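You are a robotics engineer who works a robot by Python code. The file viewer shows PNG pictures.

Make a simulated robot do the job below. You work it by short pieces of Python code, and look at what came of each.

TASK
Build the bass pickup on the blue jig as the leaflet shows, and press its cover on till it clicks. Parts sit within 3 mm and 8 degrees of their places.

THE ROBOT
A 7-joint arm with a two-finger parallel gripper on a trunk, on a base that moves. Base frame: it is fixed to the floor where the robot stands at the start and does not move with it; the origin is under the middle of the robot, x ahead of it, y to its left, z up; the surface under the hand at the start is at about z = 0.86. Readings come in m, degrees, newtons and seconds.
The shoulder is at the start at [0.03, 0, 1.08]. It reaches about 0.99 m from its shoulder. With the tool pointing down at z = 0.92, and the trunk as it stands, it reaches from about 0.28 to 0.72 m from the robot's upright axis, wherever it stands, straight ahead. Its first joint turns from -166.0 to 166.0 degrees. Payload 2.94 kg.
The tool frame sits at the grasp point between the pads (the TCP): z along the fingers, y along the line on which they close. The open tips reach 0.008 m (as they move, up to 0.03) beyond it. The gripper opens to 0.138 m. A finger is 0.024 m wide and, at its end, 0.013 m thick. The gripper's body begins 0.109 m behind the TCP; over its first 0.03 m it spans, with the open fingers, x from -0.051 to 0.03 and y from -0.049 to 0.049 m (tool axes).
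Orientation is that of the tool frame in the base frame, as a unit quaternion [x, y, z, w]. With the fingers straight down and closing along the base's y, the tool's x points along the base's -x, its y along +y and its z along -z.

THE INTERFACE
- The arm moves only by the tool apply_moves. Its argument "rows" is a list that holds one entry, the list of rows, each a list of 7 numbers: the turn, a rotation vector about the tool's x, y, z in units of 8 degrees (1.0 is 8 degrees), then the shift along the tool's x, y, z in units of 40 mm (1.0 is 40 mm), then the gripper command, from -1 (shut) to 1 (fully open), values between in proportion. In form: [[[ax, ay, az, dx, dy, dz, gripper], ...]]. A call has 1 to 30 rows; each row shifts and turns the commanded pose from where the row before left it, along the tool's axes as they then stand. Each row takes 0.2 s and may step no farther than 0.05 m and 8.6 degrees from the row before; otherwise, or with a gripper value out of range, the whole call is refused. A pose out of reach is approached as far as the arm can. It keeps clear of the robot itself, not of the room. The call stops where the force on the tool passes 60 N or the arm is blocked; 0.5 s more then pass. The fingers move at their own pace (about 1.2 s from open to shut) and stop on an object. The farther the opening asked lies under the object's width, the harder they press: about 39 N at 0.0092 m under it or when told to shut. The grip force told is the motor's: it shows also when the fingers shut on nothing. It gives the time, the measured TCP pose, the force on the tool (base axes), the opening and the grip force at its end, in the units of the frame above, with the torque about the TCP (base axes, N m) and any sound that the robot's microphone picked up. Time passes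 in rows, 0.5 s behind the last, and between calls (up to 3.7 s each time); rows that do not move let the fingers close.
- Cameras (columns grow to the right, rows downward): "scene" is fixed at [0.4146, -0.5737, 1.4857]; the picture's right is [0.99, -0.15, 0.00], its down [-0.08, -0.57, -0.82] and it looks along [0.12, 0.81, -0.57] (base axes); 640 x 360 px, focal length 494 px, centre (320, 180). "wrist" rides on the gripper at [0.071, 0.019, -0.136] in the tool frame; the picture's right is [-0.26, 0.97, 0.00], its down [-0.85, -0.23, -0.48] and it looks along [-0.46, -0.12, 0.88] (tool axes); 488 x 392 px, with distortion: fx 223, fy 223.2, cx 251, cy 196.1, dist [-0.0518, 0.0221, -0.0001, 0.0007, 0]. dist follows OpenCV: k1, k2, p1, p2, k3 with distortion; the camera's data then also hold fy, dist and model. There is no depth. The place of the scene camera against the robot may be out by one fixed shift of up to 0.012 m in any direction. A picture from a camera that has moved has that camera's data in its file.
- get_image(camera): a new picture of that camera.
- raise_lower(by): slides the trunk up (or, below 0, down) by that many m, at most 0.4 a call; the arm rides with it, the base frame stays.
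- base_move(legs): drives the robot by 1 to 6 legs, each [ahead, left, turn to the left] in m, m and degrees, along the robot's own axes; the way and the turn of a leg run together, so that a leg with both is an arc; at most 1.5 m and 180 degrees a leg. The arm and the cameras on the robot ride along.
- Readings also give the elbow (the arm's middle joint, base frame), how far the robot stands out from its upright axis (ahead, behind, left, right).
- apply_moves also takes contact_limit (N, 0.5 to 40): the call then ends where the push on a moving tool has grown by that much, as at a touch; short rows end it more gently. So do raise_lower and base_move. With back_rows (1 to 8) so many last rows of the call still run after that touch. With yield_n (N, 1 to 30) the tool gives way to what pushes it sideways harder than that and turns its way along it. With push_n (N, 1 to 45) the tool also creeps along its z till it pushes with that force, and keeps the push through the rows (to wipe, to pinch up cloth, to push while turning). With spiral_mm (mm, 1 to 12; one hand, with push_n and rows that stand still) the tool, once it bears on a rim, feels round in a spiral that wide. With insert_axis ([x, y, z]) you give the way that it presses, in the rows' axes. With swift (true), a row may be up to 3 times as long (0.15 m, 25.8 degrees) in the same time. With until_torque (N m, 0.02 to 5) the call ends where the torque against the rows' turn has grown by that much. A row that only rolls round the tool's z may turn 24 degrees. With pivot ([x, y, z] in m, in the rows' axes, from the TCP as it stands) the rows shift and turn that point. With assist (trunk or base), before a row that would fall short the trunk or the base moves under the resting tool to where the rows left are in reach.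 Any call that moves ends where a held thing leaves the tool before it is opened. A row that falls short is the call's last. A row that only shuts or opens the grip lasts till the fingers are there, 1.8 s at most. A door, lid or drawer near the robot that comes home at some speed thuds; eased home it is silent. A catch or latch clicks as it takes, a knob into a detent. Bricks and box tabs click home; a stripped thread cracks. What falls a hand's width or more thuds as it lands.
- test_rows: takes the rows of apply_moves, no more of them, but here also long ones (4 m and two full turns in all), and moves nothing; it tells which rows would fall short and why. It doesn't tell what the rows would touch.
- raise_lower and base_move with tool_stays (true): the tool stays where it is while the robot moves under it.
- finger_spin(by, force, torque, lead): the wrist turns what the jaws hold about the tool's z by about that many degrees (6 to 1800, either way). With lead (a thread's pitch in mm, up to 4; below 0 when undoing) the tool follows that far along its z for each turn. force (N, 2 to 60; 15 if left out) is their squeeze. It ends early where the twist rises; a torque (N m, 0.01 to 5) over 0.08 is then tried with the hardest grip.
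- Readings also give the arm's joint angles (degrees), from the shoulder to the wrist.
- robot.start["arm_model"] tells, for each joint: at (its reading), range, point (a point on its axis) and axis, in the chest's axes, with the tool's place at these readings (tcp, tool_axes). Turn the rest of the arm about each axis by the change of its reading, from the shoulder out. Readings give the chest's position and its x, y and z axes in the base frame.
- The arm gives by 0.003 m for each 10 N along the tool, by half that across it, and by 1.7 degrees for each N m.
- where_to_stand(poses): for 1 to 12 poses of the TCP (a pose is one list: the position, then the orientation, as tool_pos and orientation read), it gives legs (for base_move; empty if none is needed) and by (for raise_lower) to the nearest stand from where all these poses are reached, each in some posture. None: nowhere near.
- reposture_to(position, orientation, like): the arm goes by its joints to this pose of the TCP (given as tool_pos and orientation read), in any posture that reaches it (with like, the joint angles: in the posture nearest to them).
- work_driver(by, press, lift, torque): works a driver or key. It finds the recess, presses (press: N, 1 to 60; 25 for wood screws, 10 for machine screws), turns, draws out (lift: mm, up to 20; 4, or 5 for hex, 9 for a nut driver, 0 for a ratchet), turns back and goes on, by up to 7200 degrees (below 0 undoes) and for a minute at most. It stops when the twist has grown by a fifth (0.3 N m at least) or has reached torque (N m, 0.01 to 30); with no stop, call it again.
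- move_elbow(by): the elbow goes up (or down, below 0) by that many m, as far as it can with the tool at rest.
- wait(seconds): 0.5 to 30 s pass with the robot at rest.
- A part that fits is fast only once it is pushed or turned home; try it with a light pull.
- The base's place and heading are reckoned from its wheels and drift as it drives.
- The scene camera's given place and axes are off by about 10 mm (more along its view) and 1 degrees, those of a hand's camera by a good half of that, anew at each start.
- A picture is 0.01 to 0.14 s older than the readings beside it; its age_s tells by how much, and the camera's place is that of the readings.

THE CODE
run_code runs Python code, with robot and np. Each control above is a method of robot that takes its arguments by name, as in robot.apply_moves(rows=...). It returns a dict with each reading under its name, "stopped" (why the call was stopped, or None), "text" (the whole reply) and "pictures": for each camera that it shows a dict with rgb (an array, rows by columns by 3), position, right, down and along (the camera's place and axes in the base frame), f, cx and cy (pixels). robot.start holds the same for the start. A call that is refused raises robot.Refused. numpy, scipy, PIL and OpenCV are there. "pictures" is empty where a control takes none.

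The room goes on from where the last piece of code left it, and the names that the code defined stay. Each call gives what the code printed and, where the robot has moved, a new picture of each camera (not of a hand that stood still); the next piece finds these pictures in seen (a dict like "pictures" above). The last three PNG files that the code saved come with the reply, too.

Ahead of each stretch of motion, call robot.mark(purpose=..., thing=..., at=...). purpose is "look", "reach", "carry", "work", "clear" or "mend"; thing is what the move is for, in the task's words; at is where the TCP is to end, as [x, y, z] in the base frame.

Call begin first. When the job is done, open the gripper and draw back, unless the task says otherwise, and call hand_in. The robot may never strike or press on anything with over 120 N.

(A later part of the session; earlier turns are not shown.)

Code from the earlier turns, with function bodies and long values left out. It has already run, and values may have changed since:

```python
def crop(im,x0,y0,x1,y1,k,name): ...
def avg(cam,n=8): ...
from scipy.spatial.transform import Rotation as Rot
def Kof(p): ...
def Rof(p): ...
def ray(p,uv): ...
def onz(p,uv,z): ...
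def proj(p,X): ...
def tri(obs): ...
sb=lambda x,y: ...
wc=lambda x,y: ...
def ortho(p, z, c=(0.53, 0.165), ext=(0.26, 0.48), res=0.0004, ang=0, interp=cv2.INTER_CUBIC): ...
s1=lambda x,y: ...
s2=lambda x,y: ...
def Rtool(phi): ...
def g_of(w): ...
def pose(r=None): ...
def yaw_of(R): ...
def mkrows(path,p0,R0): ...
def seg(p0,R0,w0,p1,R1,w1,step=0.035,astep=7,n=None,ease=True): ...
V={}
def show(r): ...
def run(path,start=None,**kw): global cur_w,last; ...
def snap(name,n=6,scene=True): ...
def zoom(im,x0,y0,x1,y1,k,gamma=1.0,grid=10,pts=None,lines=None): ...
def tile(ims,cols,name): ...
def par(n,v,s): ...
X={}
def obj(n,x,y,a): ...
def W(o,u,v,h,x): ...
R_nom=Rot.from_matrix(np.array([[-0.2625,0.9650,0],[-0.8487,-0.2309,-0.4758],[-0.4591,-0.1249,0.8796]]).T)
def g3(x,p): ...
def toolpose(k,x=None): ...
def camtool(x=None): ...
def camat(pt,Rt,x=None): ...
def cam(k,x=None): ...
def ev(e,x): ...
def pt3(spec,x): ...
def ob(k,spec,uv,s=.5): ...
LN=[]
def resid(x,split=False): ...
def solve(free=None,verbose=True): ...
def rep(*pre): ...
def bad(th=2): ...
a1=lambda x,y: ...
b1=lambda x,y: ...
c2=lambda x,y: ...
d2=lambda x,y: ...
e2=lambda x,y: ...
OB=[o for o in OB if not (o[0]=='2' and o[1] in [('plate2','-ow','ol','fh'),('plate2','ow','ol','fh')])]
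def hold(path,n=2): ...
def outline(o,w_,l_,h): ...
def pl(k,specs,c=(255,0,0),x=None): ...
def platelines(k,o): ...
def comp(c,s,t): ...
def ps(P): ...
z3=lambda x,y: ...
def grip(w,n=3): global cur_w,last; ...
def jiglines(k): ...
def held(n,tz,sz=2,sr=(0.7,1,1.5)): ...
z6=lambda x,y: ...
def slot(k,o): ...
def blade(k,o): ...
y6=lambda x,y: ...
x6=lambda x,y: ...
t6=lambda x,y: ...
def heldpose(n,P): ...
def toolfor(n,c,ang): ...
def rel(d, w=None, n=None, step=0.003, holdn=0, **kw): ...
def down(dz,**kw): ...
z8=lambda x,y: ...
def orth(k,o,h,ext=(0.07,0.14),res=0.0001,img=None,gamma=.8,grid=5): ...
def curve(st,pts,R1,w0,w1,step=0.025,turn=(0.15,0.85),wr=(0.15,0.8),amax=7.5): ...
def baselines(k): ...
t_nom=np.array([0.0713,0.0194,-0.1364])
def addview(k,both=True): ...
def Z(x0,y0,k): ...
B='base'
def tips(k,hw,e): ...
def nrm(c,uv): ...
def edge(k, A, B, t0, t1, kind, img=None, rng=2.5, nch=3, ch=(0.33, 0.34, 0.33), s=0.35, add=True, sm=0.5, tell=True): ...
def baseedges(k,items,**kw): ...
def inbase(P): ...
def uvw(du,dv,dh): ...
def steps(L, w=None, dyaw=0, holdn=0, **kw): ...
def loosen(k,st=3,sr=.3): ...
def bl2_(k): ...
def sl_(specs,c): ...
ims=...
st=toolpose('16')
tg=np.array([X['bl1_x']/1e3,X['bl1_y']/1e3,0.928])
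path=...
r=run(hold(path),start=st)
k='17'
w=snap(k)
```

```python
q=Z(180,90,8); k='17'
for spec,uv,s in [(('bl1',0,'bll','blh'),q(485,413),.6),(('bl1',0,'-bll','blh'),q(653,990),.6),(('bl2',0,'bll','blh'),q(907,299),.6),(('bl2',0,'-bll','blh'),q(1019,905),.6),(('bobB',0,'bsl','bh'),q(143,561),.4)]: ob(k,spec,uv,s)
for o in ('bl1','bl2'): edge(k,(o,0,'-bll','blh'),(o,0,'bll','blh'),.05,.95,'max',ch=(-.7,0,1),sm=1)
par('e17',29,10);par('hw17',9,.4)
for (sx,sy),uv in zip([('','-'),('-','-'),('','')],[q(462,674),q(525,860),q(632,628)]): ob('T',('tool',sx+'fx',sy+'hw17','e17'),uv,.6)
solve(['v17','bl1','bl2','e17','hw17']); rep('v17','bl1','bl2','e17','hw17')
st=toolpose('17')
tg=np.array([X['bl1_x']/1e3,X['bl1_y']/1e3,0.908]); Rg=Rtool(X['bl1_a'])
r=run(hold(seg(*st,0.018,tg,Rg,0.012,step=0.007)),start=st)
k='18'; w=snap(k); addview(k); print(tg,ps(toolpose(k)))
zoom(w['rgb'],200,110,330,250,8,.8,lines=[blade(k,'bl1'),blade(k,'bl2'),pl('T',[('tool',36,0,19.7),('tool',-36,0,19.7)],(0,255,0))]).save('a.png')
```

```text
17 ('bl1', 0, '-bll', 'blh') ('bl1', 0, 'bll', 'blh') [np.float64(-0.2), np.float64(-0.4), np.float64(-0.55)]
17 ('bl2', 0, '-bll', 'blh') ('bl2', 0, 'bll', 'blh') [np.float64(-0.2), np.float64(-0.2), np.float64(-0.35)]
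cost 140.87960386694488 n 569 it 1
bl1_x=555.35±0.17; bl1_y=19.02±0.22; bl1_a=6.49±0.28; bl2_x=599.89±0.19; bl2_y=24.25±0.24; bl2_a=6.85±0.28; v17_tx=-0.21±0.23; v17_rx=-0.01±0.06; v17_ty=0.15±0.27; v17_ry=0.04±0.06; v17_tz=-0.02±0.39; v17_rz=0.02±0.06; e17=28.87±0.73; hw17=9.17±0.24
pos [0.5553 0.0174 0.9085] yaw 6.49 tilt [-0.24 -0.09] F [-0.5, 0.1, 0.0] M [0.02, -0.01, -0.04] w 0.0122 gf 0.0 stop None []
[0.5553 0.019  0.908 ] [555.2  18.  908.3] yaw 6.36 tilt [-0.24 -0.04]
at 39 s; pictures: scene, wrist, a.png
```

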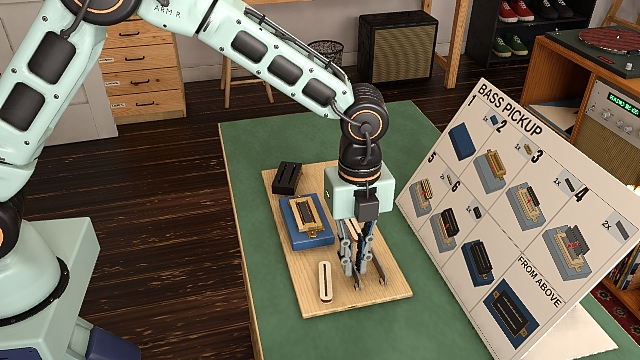

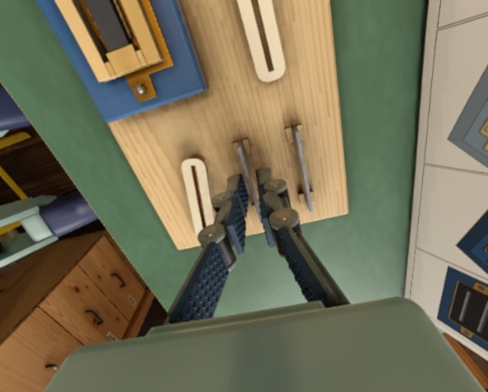

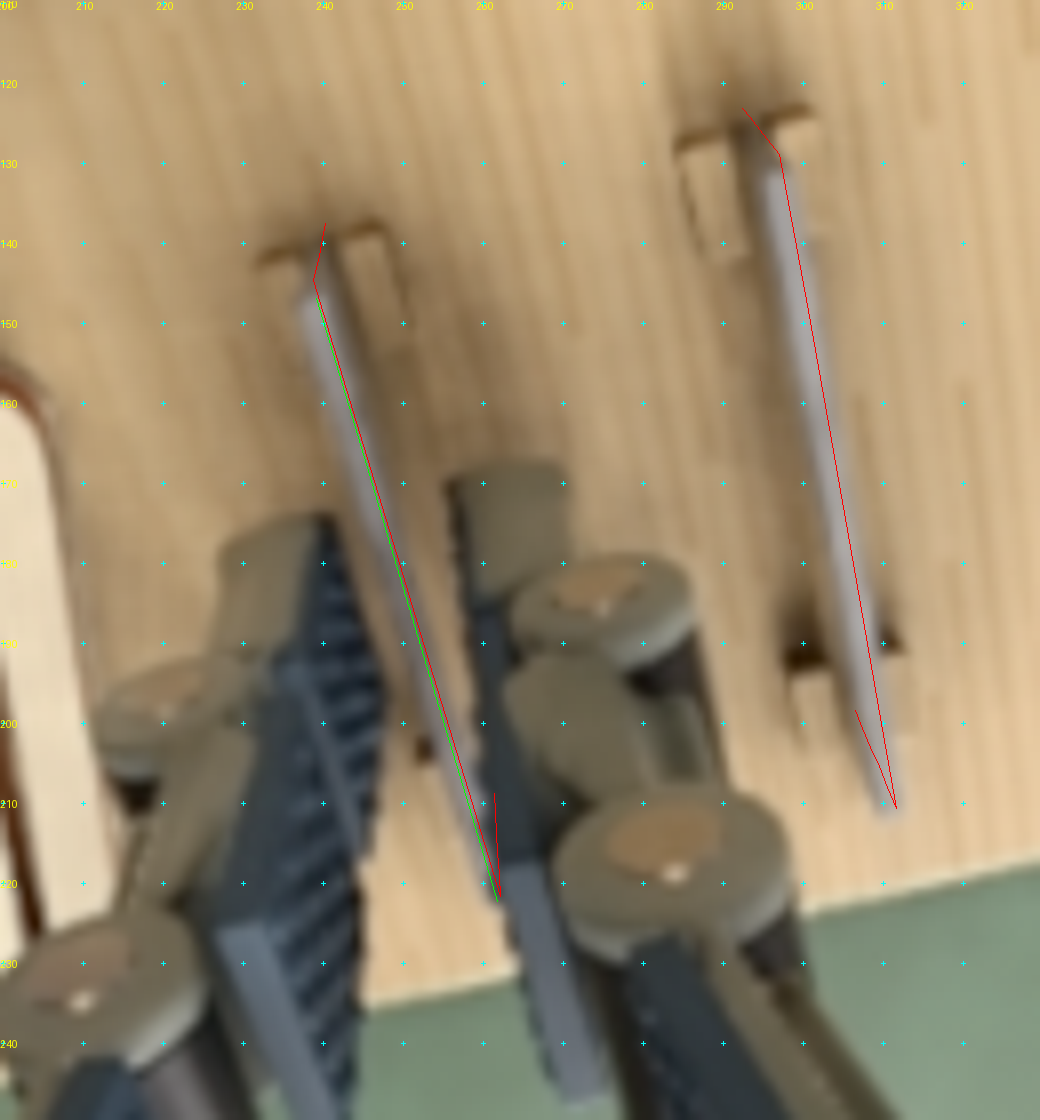

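```python
r=grip(0.0,2)
k='19'; w=snap(k); addview(k); st=toolpose(k); print(ps(st))
assert 0.0005<r['gripper_width']<0.006
robot.mark(purpose='carry',thing='first blade',at=[0.477,0.161,0.934])
tg=pt3((B,-10.8,0,0),X); tg[2]=0.947
r=run(hold(curve(st,[st[0]+[0,0,0.06],tg+[0,0,0.02],tg],Rtool(X['base_a']),0,0,step=0.022)),start=st)
k='20'; w=snap(k); addview(k); print(tg,ps(toolpose(k)))
zoom(w['rgb'],195,80,325,240,9,.8,lines=baselines(k)[1:]).save('a.png')
tile([zoom(w['scene']['rgb'],275,180,340,255,12,.8),zoom(V['19']['rgb'],215,125,290,235,8,.8)],2,'b.png')
```

```text
pos [0.5553 0.0173 0.9084] yaw 6.49 tilt [-0.24 -0.09] F [0.3, -0.2, 0.1] M [0.03, -0.01, -0.02] w 0.0032 gf 35.3 stop None []
[555.2  17.9 908.2] yaw 6.36 tilt [-0.25 -0.04]
pos [0.4783 0.1611 0.9481] yaw 6.81 tilt [-0.24 -0.1 ] F [-0.9, -0.2, -0.1] M [-0.02, -0.01, -0.03] w 0.0032 gf 36.0 stop None []
[0.4771 0.1611 0.947 ] [478.5 161.4 947.6] yaw 6.82 tilt [-0.22 -0.11]
at 43 s; pictures: scene, wrist, a.png, b.png
```

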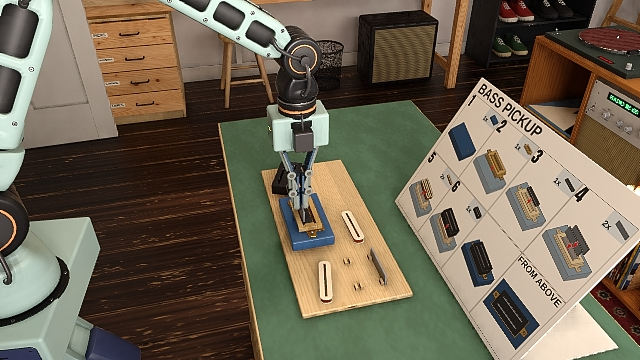

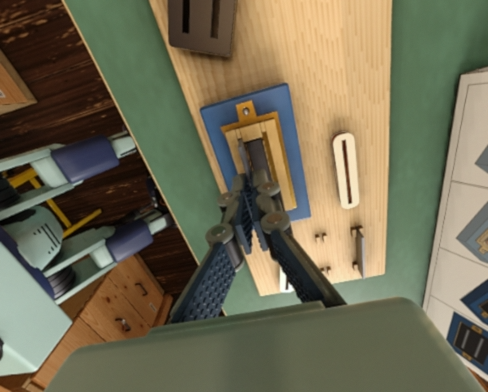

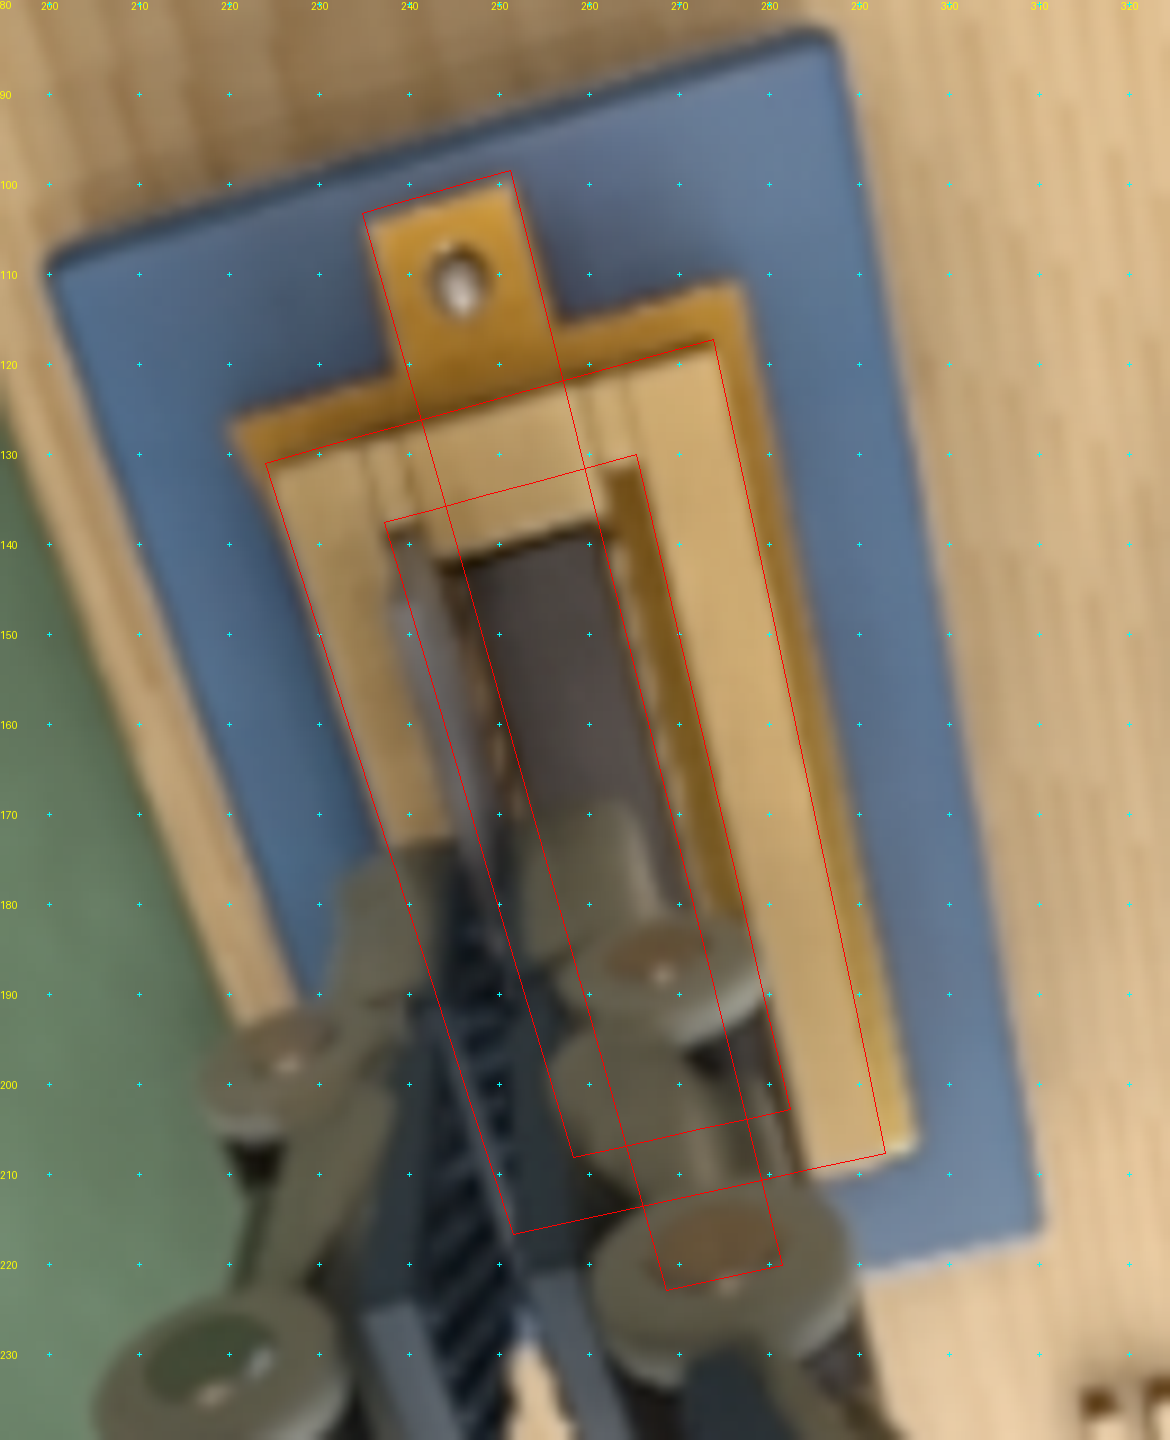

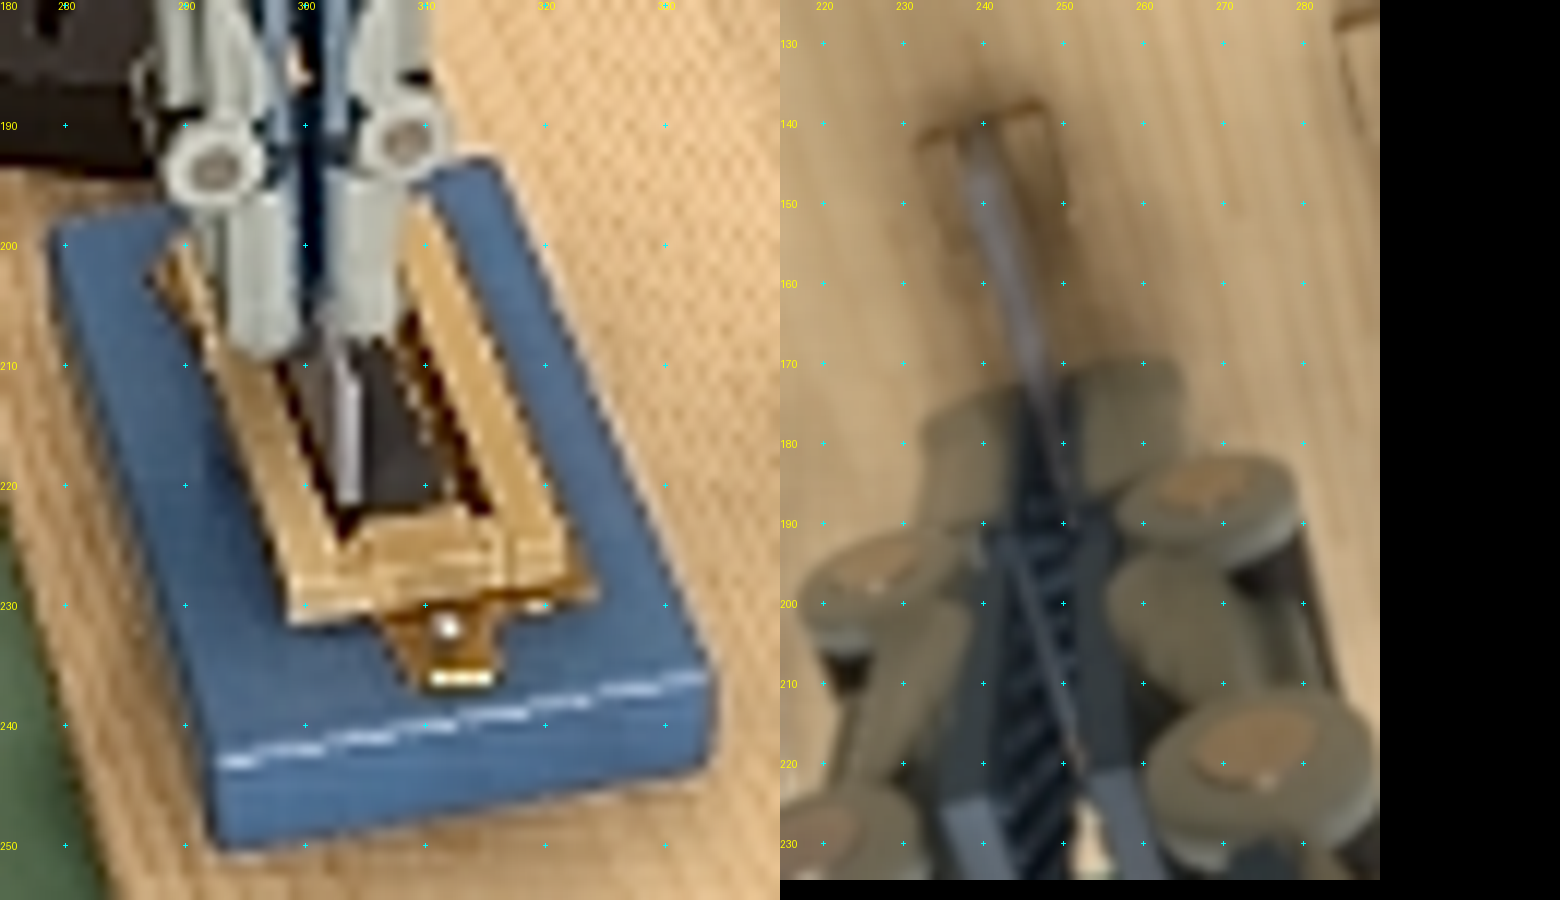

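```python
q=Z(200,110,8); k='18'
for spec,uv,s in [(('bl1',0,'bll','blh'),q(310,296),.6),(('bl1',0,'-bll','blh'),q(494,906),.6),(('bl2',0,'bll','blh'),q(776,168),.6),(('bl2',0,'-bll','blh'),q(893,820),.6)]: ob(k,spec,uv,s)
edge(k,('bl2',0,'-bll','blh'),('bl2',0,'bll','blh'),.05,.95,'max',ch=(-.7,0,1),sm=1)
solve(['v18_'],False)
def intool(o,k):
    p,R=toolpose(k); return R.inv().apply(pt3((o,0,0,0),X)-p)*1000, X[o+'_a']-yaw_of(R)
print(intool('bl1','18'))
hb=intool('bl1','18')[0]
def heldfix(n,t,st=(.4,.15,.6),sr=(.3,.3,.2),r=(0,0,0)):
    for a,v,s,s2,rr in zip('xyz',t,st,sr,r): par(n+'_t'+a,v,s); par(n+'_r'+a,rr,s2)
heldfix('hb1',(hb[0],0,hb[2])); HB='held:hb1'
for kk in ('19','20'): edge('T',(HB,0,'-bll','blh'),(HB,0,'bll','blh'),.62,.97,'max',ch=(-.7,0,1),sm=1,img=V[kk]['rgb'],add=False)
q=Z(195,80,9); k='20'; loosen(k)
for spec,uv,s in [((B,0,'pv','jh+pt'),q(460,281),.4),((B,'-ew','el','jh+pt'),q(365,223),.5),((B,'ew','el','jh+pt'),q(515,179),.5),((B,'-fw','fl','jh+pt'),q(226,426),.5),((B,'fw','fl','jh+pt'),q(742,279),.5),((B,'fw','-fl','jh+pt'),q(920,1150),.6),
 ((B,'-ow','ol','jh+fh'),q(266,472),.6),((B,'ow','ol','jh+fh'),q(717,345),.6),((B,'-iw','il','jh+fh'),q(387,531),.5),((B,'iw','il','jh+fh'),q(638,463),.5),((B,'-mw','ml','jh+fh'),q(434,562),.5),((B,'mw','ml','jh+fh'),q(611,512),.5)]: ob(k,spec,uv,s)
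solve(['v20_'],False)
baseedges(k,[('i+',.35,.95,'+')]); edge(k,(B,'-ow','-ol','jh+fh'),(B,'-ow','ol','jh+fh'),.6,.95,'+',add=False,ch=(1,0,-.7))
baseedges('9',[('i+',.05,.95,'+'),('i-',.05,.95,'-')],add=False)
solve(['v20_'],False); print(inbase(heldpose('hb1',toolpose(k))))
def hbl(n): H='held:'+n; return [pl('T',outline(H,'1.6','bll','blh'),(0,255,0)),pl('T',outline(H,'1.6','bll','0'),(0,255,255))]
tile([zoom(V['20']['rgb'],228,125,272,180,16,.6,lines=hbl('hb1')+baselines('20')[3:],grid=5),zoom(V['20']['rgb'],228,125,272,180,16,.6,grid=0)],2,'a.png')
```

```text
18 ('bl2', 0, '-bll', 'blh') ('bl2', 0, 'bll', 'blh') [np.float64(-0.8), np.float64(-0.8), np.float64(-0.9)]
(array([ 0.1669, -0.254 , 41.6938]), np.float64(0.1096517365484031))
T ('held:hb1', 0, '-bll', 'blh') ('held:hb1', 0, 'bll', 'blh') [np.float64(-0.1), np.float64(0.3), np.float64(0.05)]
T ('held:hb1', 0, '-bll', 'blh') ('held:hb1', 0, 'bll', 'blh') [np.float64(0.15), np.float64(0.65), np.float64(0.1)]
20 ('base', 'iw', '-il', 'jh+fh') ('base', 'iw', 'il', 'jh+fh') [np.float64(0.3), np.float64(0.35), np.float64(0.35)]
20 ('base', '-ow', '-ol', 'jh+fh') ('base', '-ow', 'ol', 'jh+fh') [np.float64(-0.4), np.float64(-0.45), np.float64(-0.45)]
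9 ('base', 'iw', '-il', 'jh+fh') ('base', 'iw', 'il', 'jh+fh') [np.float64(-0.05), np.float64(0.1), np.float64(-0.05)]
9 ('base', '-iw', '-il', 'jh+fh') ('base', '-iw', 'il', 'jh+fh') [np.float64(-0.2), np.float64(-0.3), np.float64(-0.35)]
u -9.80 v 1.13 h 16.10 yaw -0.07 tilt [-0.24 -0.07]
at 43 s; pictures: a.png
```

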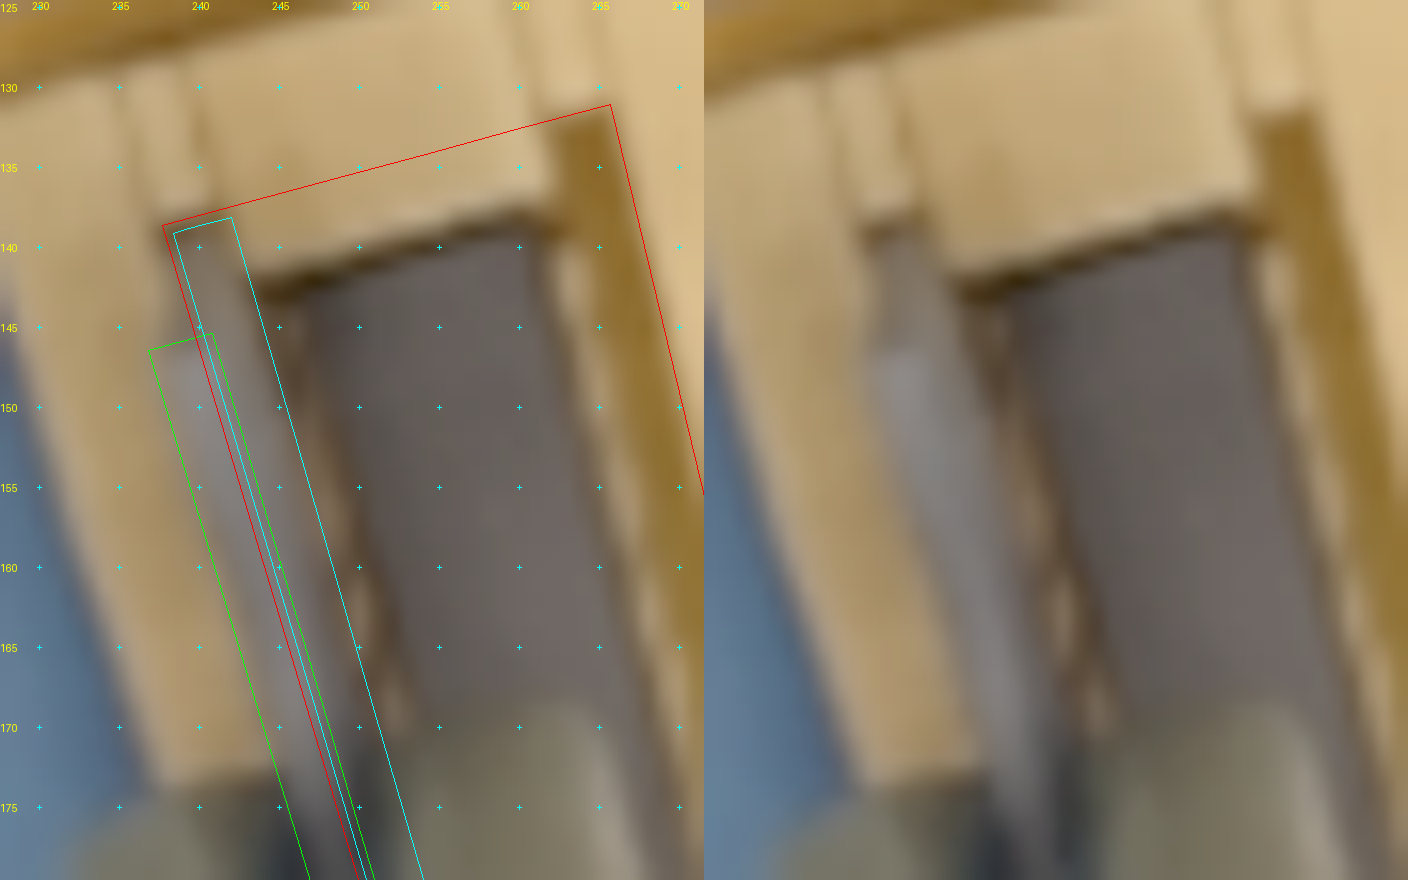

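```python
BE={'o-':((B,'-ow','-ol','jh+fh'),(B,'-ow','ol','jh+fh'),'+',(1,0,-.7)),
    'i+':((B,'iw','-il','jh+fh'),(B,'iw','il','jh+fh'),'+',(.33,.34,.33)),
    'i-':((B,'-iw','-il','jh+fh'),(B,'-iw','il','jh+fh'),'-',(.33,.34,.33)),
    'f+':((B,'fw','-fl','jh+pt'),(B,'fw','fl','jh+pt'),'-',(1,0,-.7)),
    'fe':((B,'-fw','fl','jh+pt'),(B,'fw','fl','jh+pt'),'+',(1,0,-.7)),
    'ee':((B,'-ew','el','jh+pt'),(B,'ew','el','jh+pt'),'+',(1,0,-.7)),
    'e-':((B,'-ew','fl','jh+pt'),(B,'-ew','el','jh+pt'),'+',(1,0,-.7)),
    'e+':((B,'ew','fl','jh+pt'),(B,'ew','el','jh+pt'),'-',(1,0,-.7)),
    'oe':((B,'-ow','ol','jh+fh'),(B,'ow','ol','jh+fh'),'+',(0,.5,.5)),
    'me':((B,'-mw','ml','jh+fh'),(B,'mw','ml','jh+fh'),'-',(.33,.34,.33)),
    'of':((B,'-ow','-ol','jh+fh'),(B,'ow','-ol','jh+fh'),'-',(1,0,-.7))}
def fitbase(k,items,tell=True):
    loosen(k); n0=len(LN)
    for it in range(2):
        del LN[n0:]
        for nm,t0,t1,n in items:
            A,Bq,kind,ch=BE[nm]; edge(k,A,Bq,t0,t1,kind,ch=ch,nch=n,rng=3 if it==0 else 1.8,tell=False,sm=.7)
        solve([f'v{k}_'],False)
    if tell: print([(it[0],(r*.35).round(1).tolist()) for it,r in zip(items,resid(X,True)[len(OB)+n0:])])
IT1=[('o-',.6,.95,2),('i+',.4,.95,3),('f+',.1,.95,3),('fe',.05,.3,1),('fe',.7,.95,1),('ee',.2,.8,1),('e-',.2,.8,1),('e+',.2,.8,1),('oe',.1,.9,2),('me',.2,.8,1)]
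fitbase('20',IT1); print(inbase(heldpose('hb1',toolpose('20'))))
r=steps([(-.5,-.5,-1.8),(-1,-1,-3.6)],holdn=2)
k='21'; w=snap(k); addview(k); print(inbase(heldpose('hb1',toolpose(k)))); fitbase(k,IT1); print(inbase(heldpose('hb1',toolpose(k))))
tile([zoom(w['rgb'],228,125,272,180,14,.6,lines=hbl('hb1')+baselines(k)[3:],grid=5),zoom(w['scene']['rgb'],290,200,325,235,20,.8,grid=5)],2,'a.png')
```

```text
[('o-', [-0.5, -0.4]), ('i+', [0.2, 0.2, 0.3]), ('f+', [-0.2, -0.2, -0.2]), ('fe', [-0.2]), ('fe', [-0.2]), ('ee', [0.1]), ('e-', [-0.5]), ('e+', [0.1]), ('oe', [-0.1, 0.0]), ('me', [-0.2])]
u -9.72 v 1.03 h 15.94 yaw -0.06 tilt [-0.23 -0.07]
pos [0.477  0.1601 0.9442] yaw 6.81 tilt [-0.24 -0.1 ] F [-0.1, -0.9, -0.3] M [0.02, -0.02, -0.01] w 0.0032 gf 35.7 stop None []
u -11.34 v -0.83 h 13.09 yaw 0.09 tilt [-0.22 -0.03]
[('o-', [-0.4, -0.4]), ('i+', [0.4, 0.3, 0.4]), ('f+', [-0.1, -0.1, -0.0]), ('fe', [-0.2]), ('fe', [-0.1]), ('ee', [0.2]), ('e-', [-0.5]), ('e+', [0.2]), ('oe', [0.0, 0.1]), ('me', [-0.1])]
u -11.16 v 0.25 h 12.85 yaw -0.08 tilt [-0.22 -0.03]
at 44 s; pictures: scene, wrist, a.png
```

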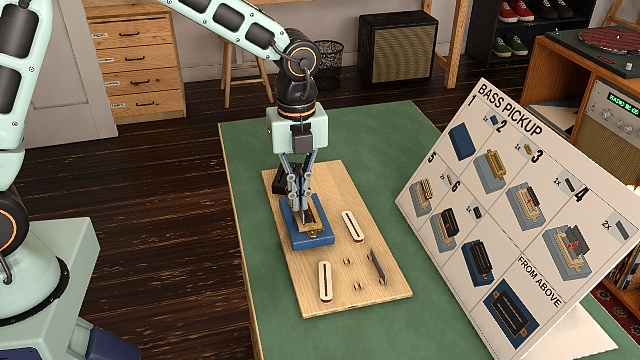

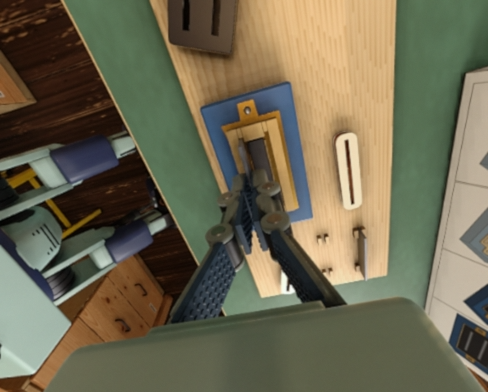

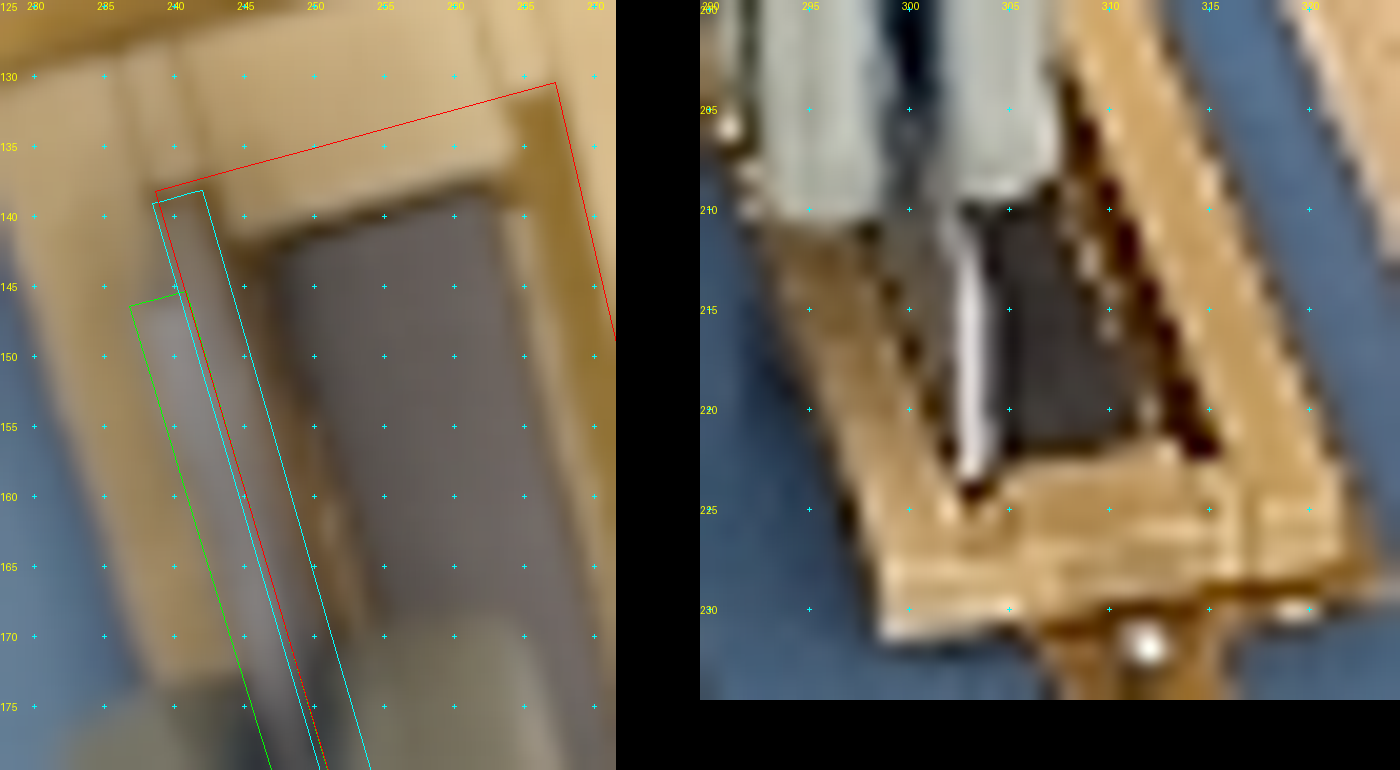

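```python
r=steps([(.1,-.1,-1.5*i) for i in range(1,10)],contact_limit=5)
k='22'; w=snap(k); addview(k); fitbase(k,IT1,False); print(inbase(heldpose('hb1',toolpose(k))))
tile([zoom(w['rgb'],228,125,272,180,14,.6,lines=hbl('hb1')+baselines(k)[3:],grid=5),zoom(w['scene']['rgb'],290,200,325,235,20,.8,grid=5)],2,'a.png')
```

```text
pos [0.4774 0.1606 0.9338] yaw 6.81 tilt [-0.24 -0.1 ] F [0.5, -0.3, 0.4] M [-0.02, -0.01, 0.01] w 0.0032 gf 35.7 stop stopped in row 9: the force on the tool changed by as much as was asked; the commanded pose now lies on the row's line, as far along as the tool got []
u -11.22 v -0.03 h 2.38 yaw -0.08 tilt [-0.19 -0.03]
at 47 s; pictures: scene, wrist, a.png
```

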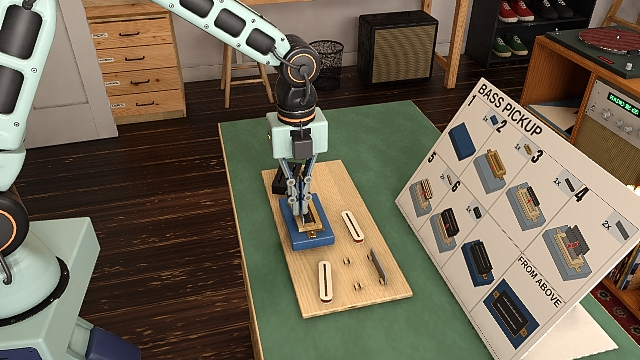

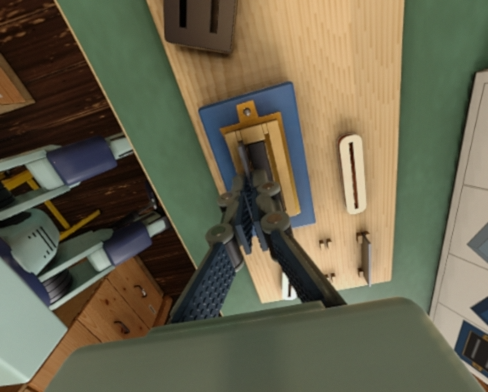

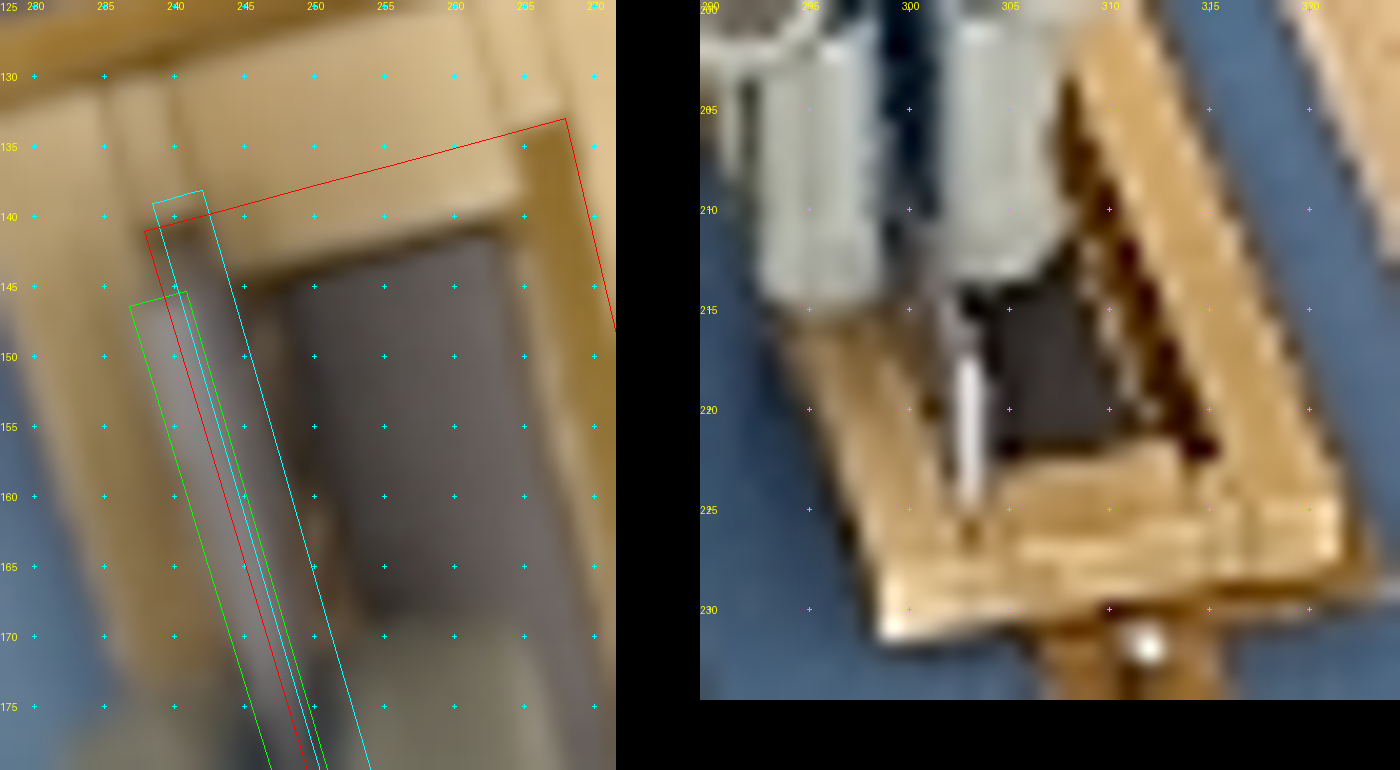

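```python
def rawpose(k):
    w=V[k]; Rt=Rot.from_matrix(Rof(w))*R_nom.inv(); return (w['position']-Rt.apply(t_nom)+w['tp'])/2,Rt
robot.mark(purpose='clear',thing='first blade',at=[0.477,0.161,0.96])
r=grip(0.012,1)
st=rawpose('22')
robot.mark(purpose='reach',thing='second blade',at=[0.600,0.024,0.908])
tg=np.array([X['bl2_x']/1e3,X['bl2_y']/1e3,0.924])
r=run(hold(curve(st,[st[0]+[0,0,0.042],tg+[0,0,0.03],tg],Rtool(X['bl2_a']),0.012,0.018,step=0.025)),start=st)
k='23'; w=snap(k); addview(k); print(tg,ps(toolpose(k)))
tile([zoom(w['rgb'],200,110,300,240,7,.8,lines=[blade(k,'bl2')]),zoom(w['scene']['rgb'],275,180,340,255,12,.8)],2,'a.png')
```

```text
pos [0.4773 0.1606 0.9337] yaw 6.81 tilt [-0.24 -0.1 ] F [0.0, -0.8, 0.6] M [0.0, 0.01, 0.01] w 0.012 gf 0.0 stop None []
pos [0.5991 0.0235 0.9247] yaw 6.73 tilt [0.24 0.1 ] F [0.5, 0.4, -0.3] M [-0.01, -0.01, -0.03] w 0.0172 gf 0.1 stop None []
[0.5999 0.0243 0.924 ] [600.   23.5 924.5] yaw 6.82 tilt [0.17 0.1 ]
at 51 s; pictures: scene, wrist, a.png
```

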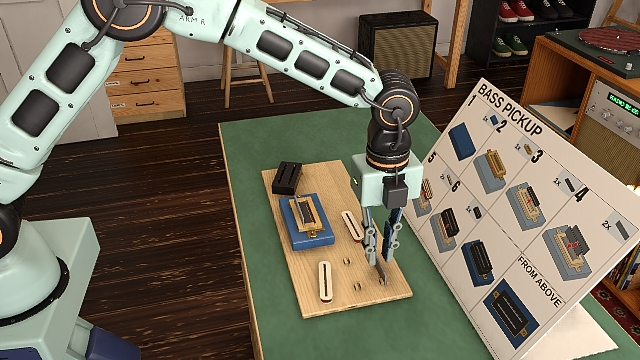

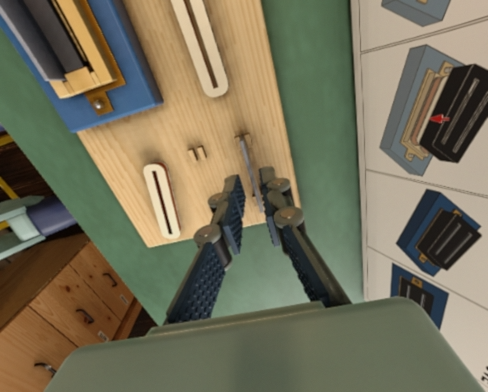

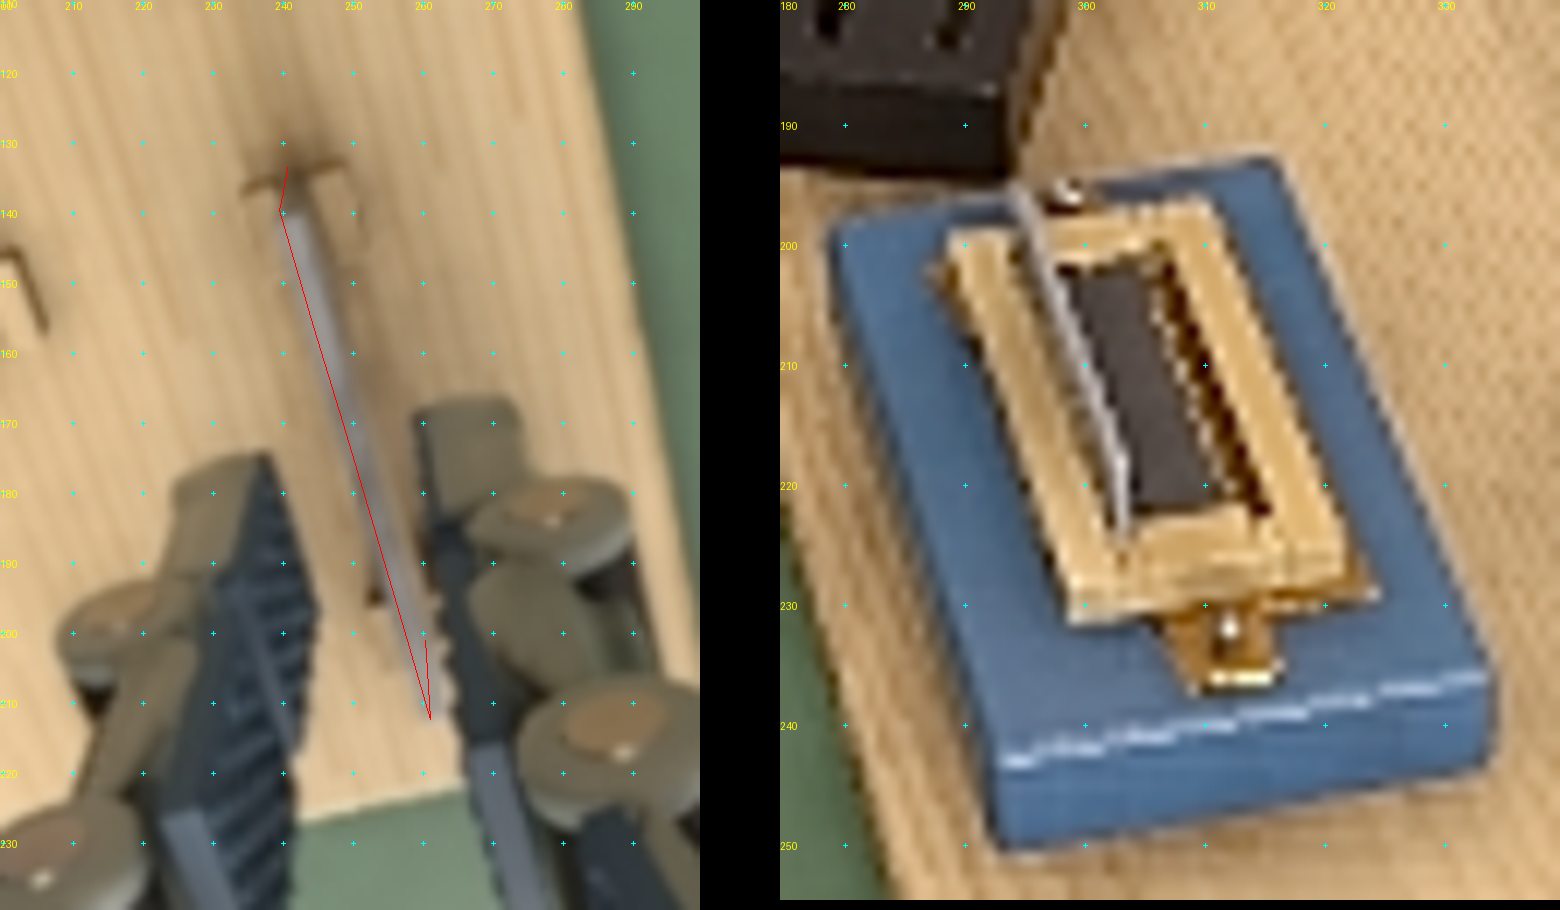

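```python
q=Z(200,110,7); k='23'; loosen(k)
for spec,uv,s in [(('bl2',0,'bll','blh'),q(291,210),.6),(('bl2',0,'-bll','blh'),q(435,718),.6)]: ob(k,spec,uv,s)
edge(k,('bl2',0,'-bll','blh'),('bl2',0,'bll','blh'),.05,.95,'max',ch=(-.7,0,1),sm=1)
solve(['v23_'],False); print(intool('bl2',k))
st=toolpose(k)
tg=np.array([X['bl2_x']/1e3,X['bl2_y']/1e3,0.9083]); Rg=Rtool(X['bl2_a']-.2)
r=run(hold(seg(*st,0.018,tg,Rg,0.012,step=0.007)),start=st)
k='24'; w=snap(k); addview(k); loosen(k)
edge(k,('bl2',0,'-bll','blh'),('bl2',0,'bll','blh'),.15,.95,'max',ch=(-.7,0,1),sm=1); solve(['v24_'],False); print(intool('bl2',k))
zoom(w['rgb'],210,120,290,240,9,.8,lines=[blade(k,'bl2'),pl('T',[('tool',36,0,19.7),('tool',-36,0,19.7)],(0,255,0))]).save('a.png')
```

```text
23 ('bl2', 0, '-bll', 'blh') ('bl2', 0, 'bll', 'blh') [np.float64(0.7), np.float64(0.85), np.float64(0.95)]
(array([ 0.5132,  0.5948, 58.2766]), np.float64(-0.07566183881702582))
pos [0.6001 0.0248 0.905 ] yaw 6.32 tilt [-0.01  0.16] F [0.7, 0.5, -0.3] M [0.02, 0.01, 0.01] w 0.0115 gf 0.0 stop None []
24 ('bl2', 0, '-bll', 'blh') ('bl2', 0, 'bll', 'blh') [np.float64(-0.0), np.float64(0.2), np.float64(0.2)]
(array([-0.7804, -0.0756, 39.4831]), np.float64(0.50087158428728))
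at 52 s; pictures: scene, wrist, a.png
```

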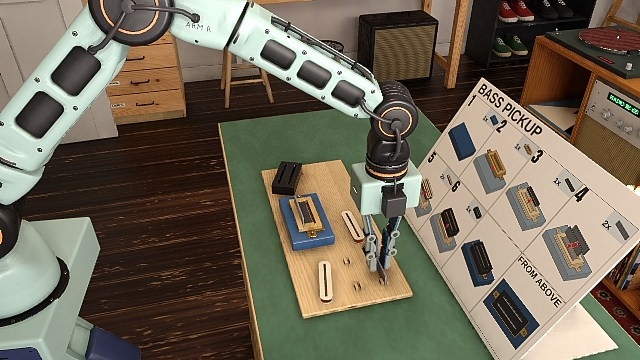

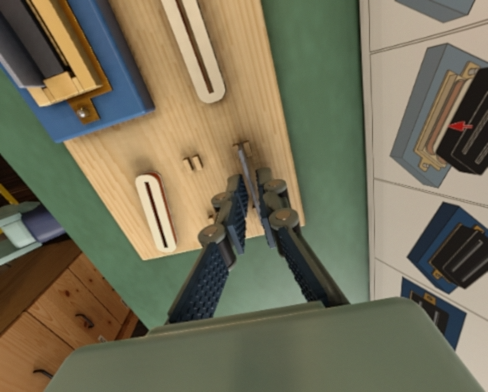

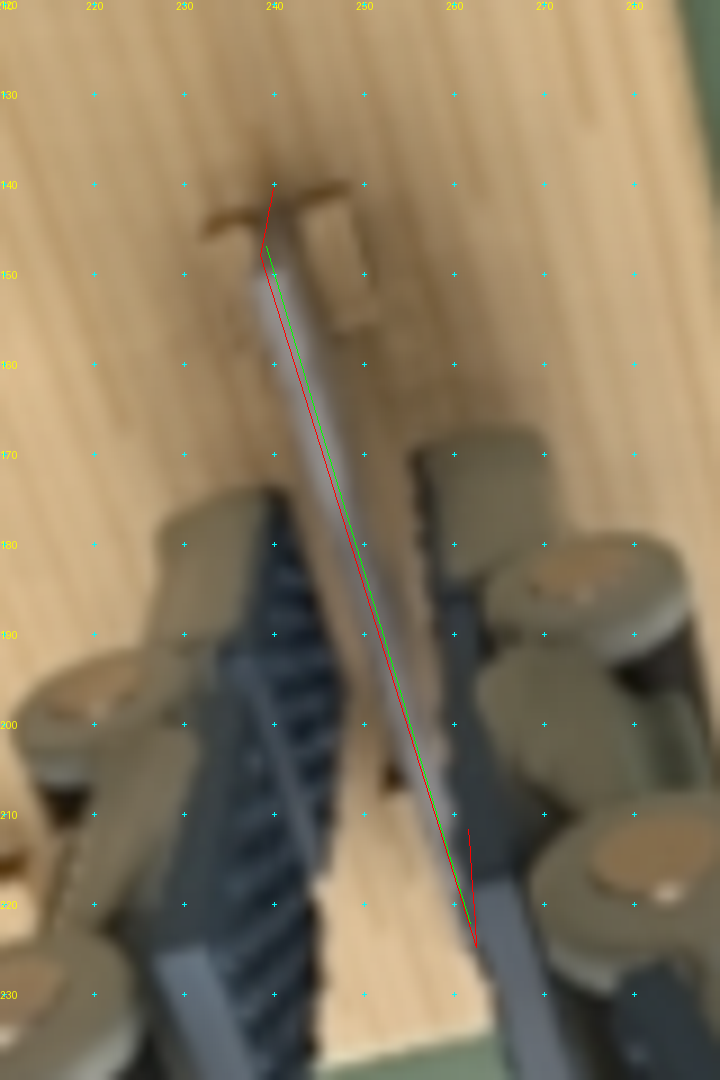

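```python
P=pose(); Rg=Rot.from_euler('z',.3,degrees=True)*P[1]
r=run([(P[0]+[0,0,0.002],Rg,0.0115),(P[0]+[0,0,0.002],Rg,0.008),(P[0]+[0,0,0.002],Rg,0.0),(P[0]+[0,0,0.002],Rg,0.0)],start=P)
k='25'; w=snap(k); addview(k); print(ps(toolpose(k)),intool('bl2',k))
tile([zoom(V[kk]['rgb'],222,128,267,183,14,.7,lines=hbl('hb1'),grid=5) for kk in ('19','25')],2,'a.png')
```

```text
pos [0.6002 0.0249 0.9094] yaw 6.81 tilt [0.15 0.17] F [0.7, 0.4, 0.0] M [0.02, 0.0, -0.02] w 0.0032 gf 36.1 stop None []
[599.5  25.  909. ] yaw 6.78 tilt [0.15 0.15] (array([-0.8535,  0.2052, 42.6626]), np.float64(0.07125000272071702))
at 54 s; pictures: scene, wrist, a.png
```

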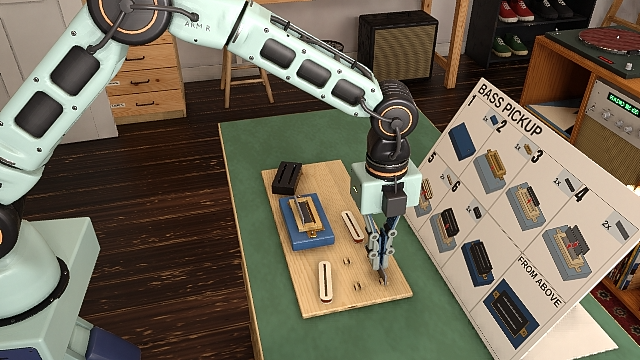

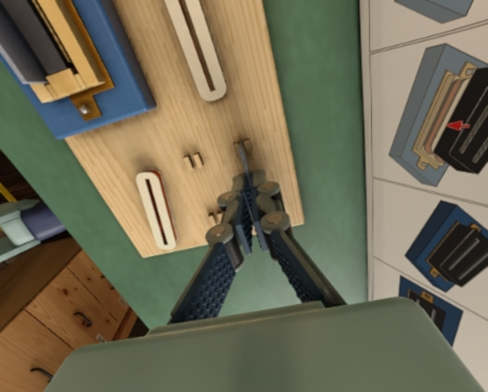

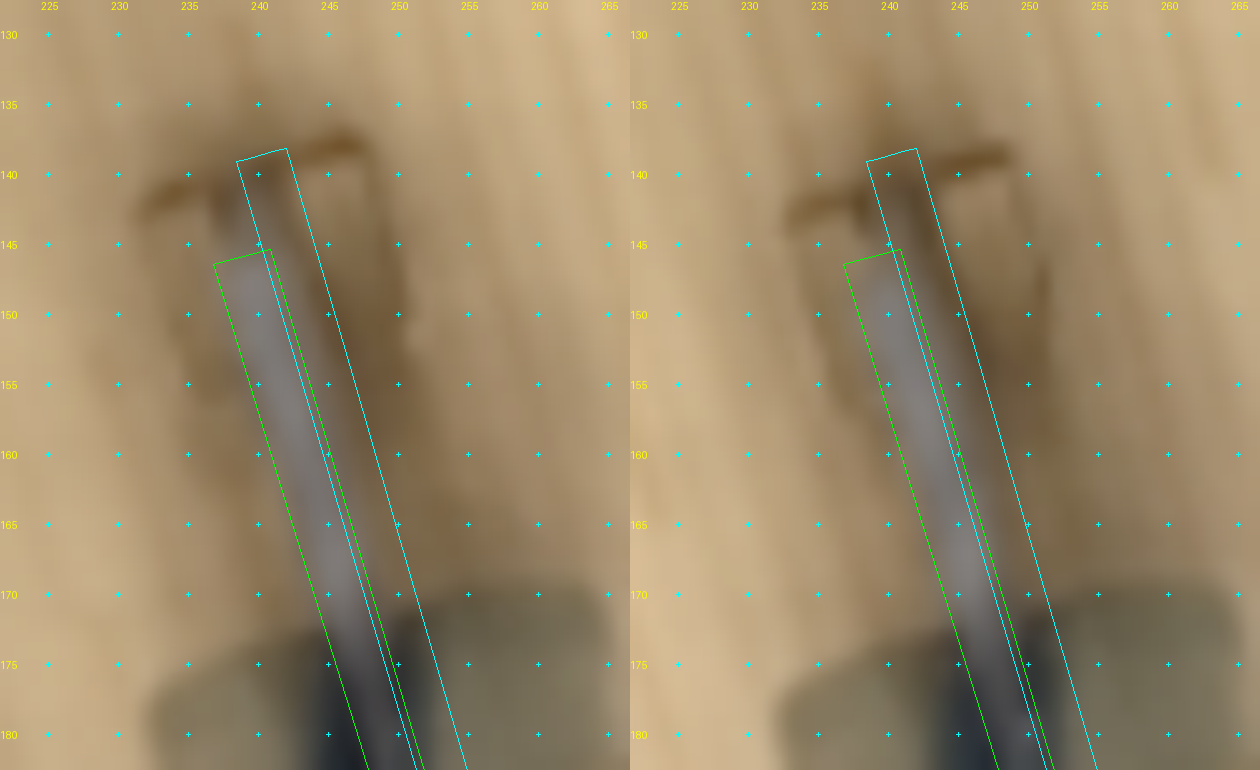

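```python
heldfix('hb2',(-1.0,0.1,42.6))
st=toolpose('25')
robot.mark(purpose='carry',thing='second blade',at=[0.4985,0.164,0.935])
# the plate's present place, from the last pictures over it
d=np.mean([rawpose(kk)[0]-toolpose(kk)[0] for kk in ('20','21','22')],0); print(d*1000)
G=toolfor('hb2',pt3((B,10.9,0,'jh+14.5'),X)+d*[1,1,0],X['base_a']); tg=G[0]
r=run(hold(curve(st,[st[0]+[0,0,0.06],tg+[0,0,0.02],tg],G[1],0,0,step=0.022)),start=st)
k='26'; w=snap(k); addview(k); print(tg,ps(toolpose(k)))
zoom(w['rgb'],180,85,310,240,9,.8,lines=baselines(k)+hbl('hb2')).save('a.png')
zoom(w['scene']['rgb'],285,190,335,240,16,.8,grid=5).save('b.png')
```

```text
[ 0.1592 -0.5933  0.2471]
pos [0.4996 0.1643 0.9465] yaw 6.81 tilt [-0.17  0.15] F [1.4, 1.3, 0.8] M [0.0, -0.04, 0.02] w 0.0032 gf 35.5 stop None []
[0.4986 0.164  0.9466] [499.5 165.  946.5] yaw 6.83 tilt [-0.16  0.12]
at 57 s; pictures: scene, wrist, a.png, b.png
```

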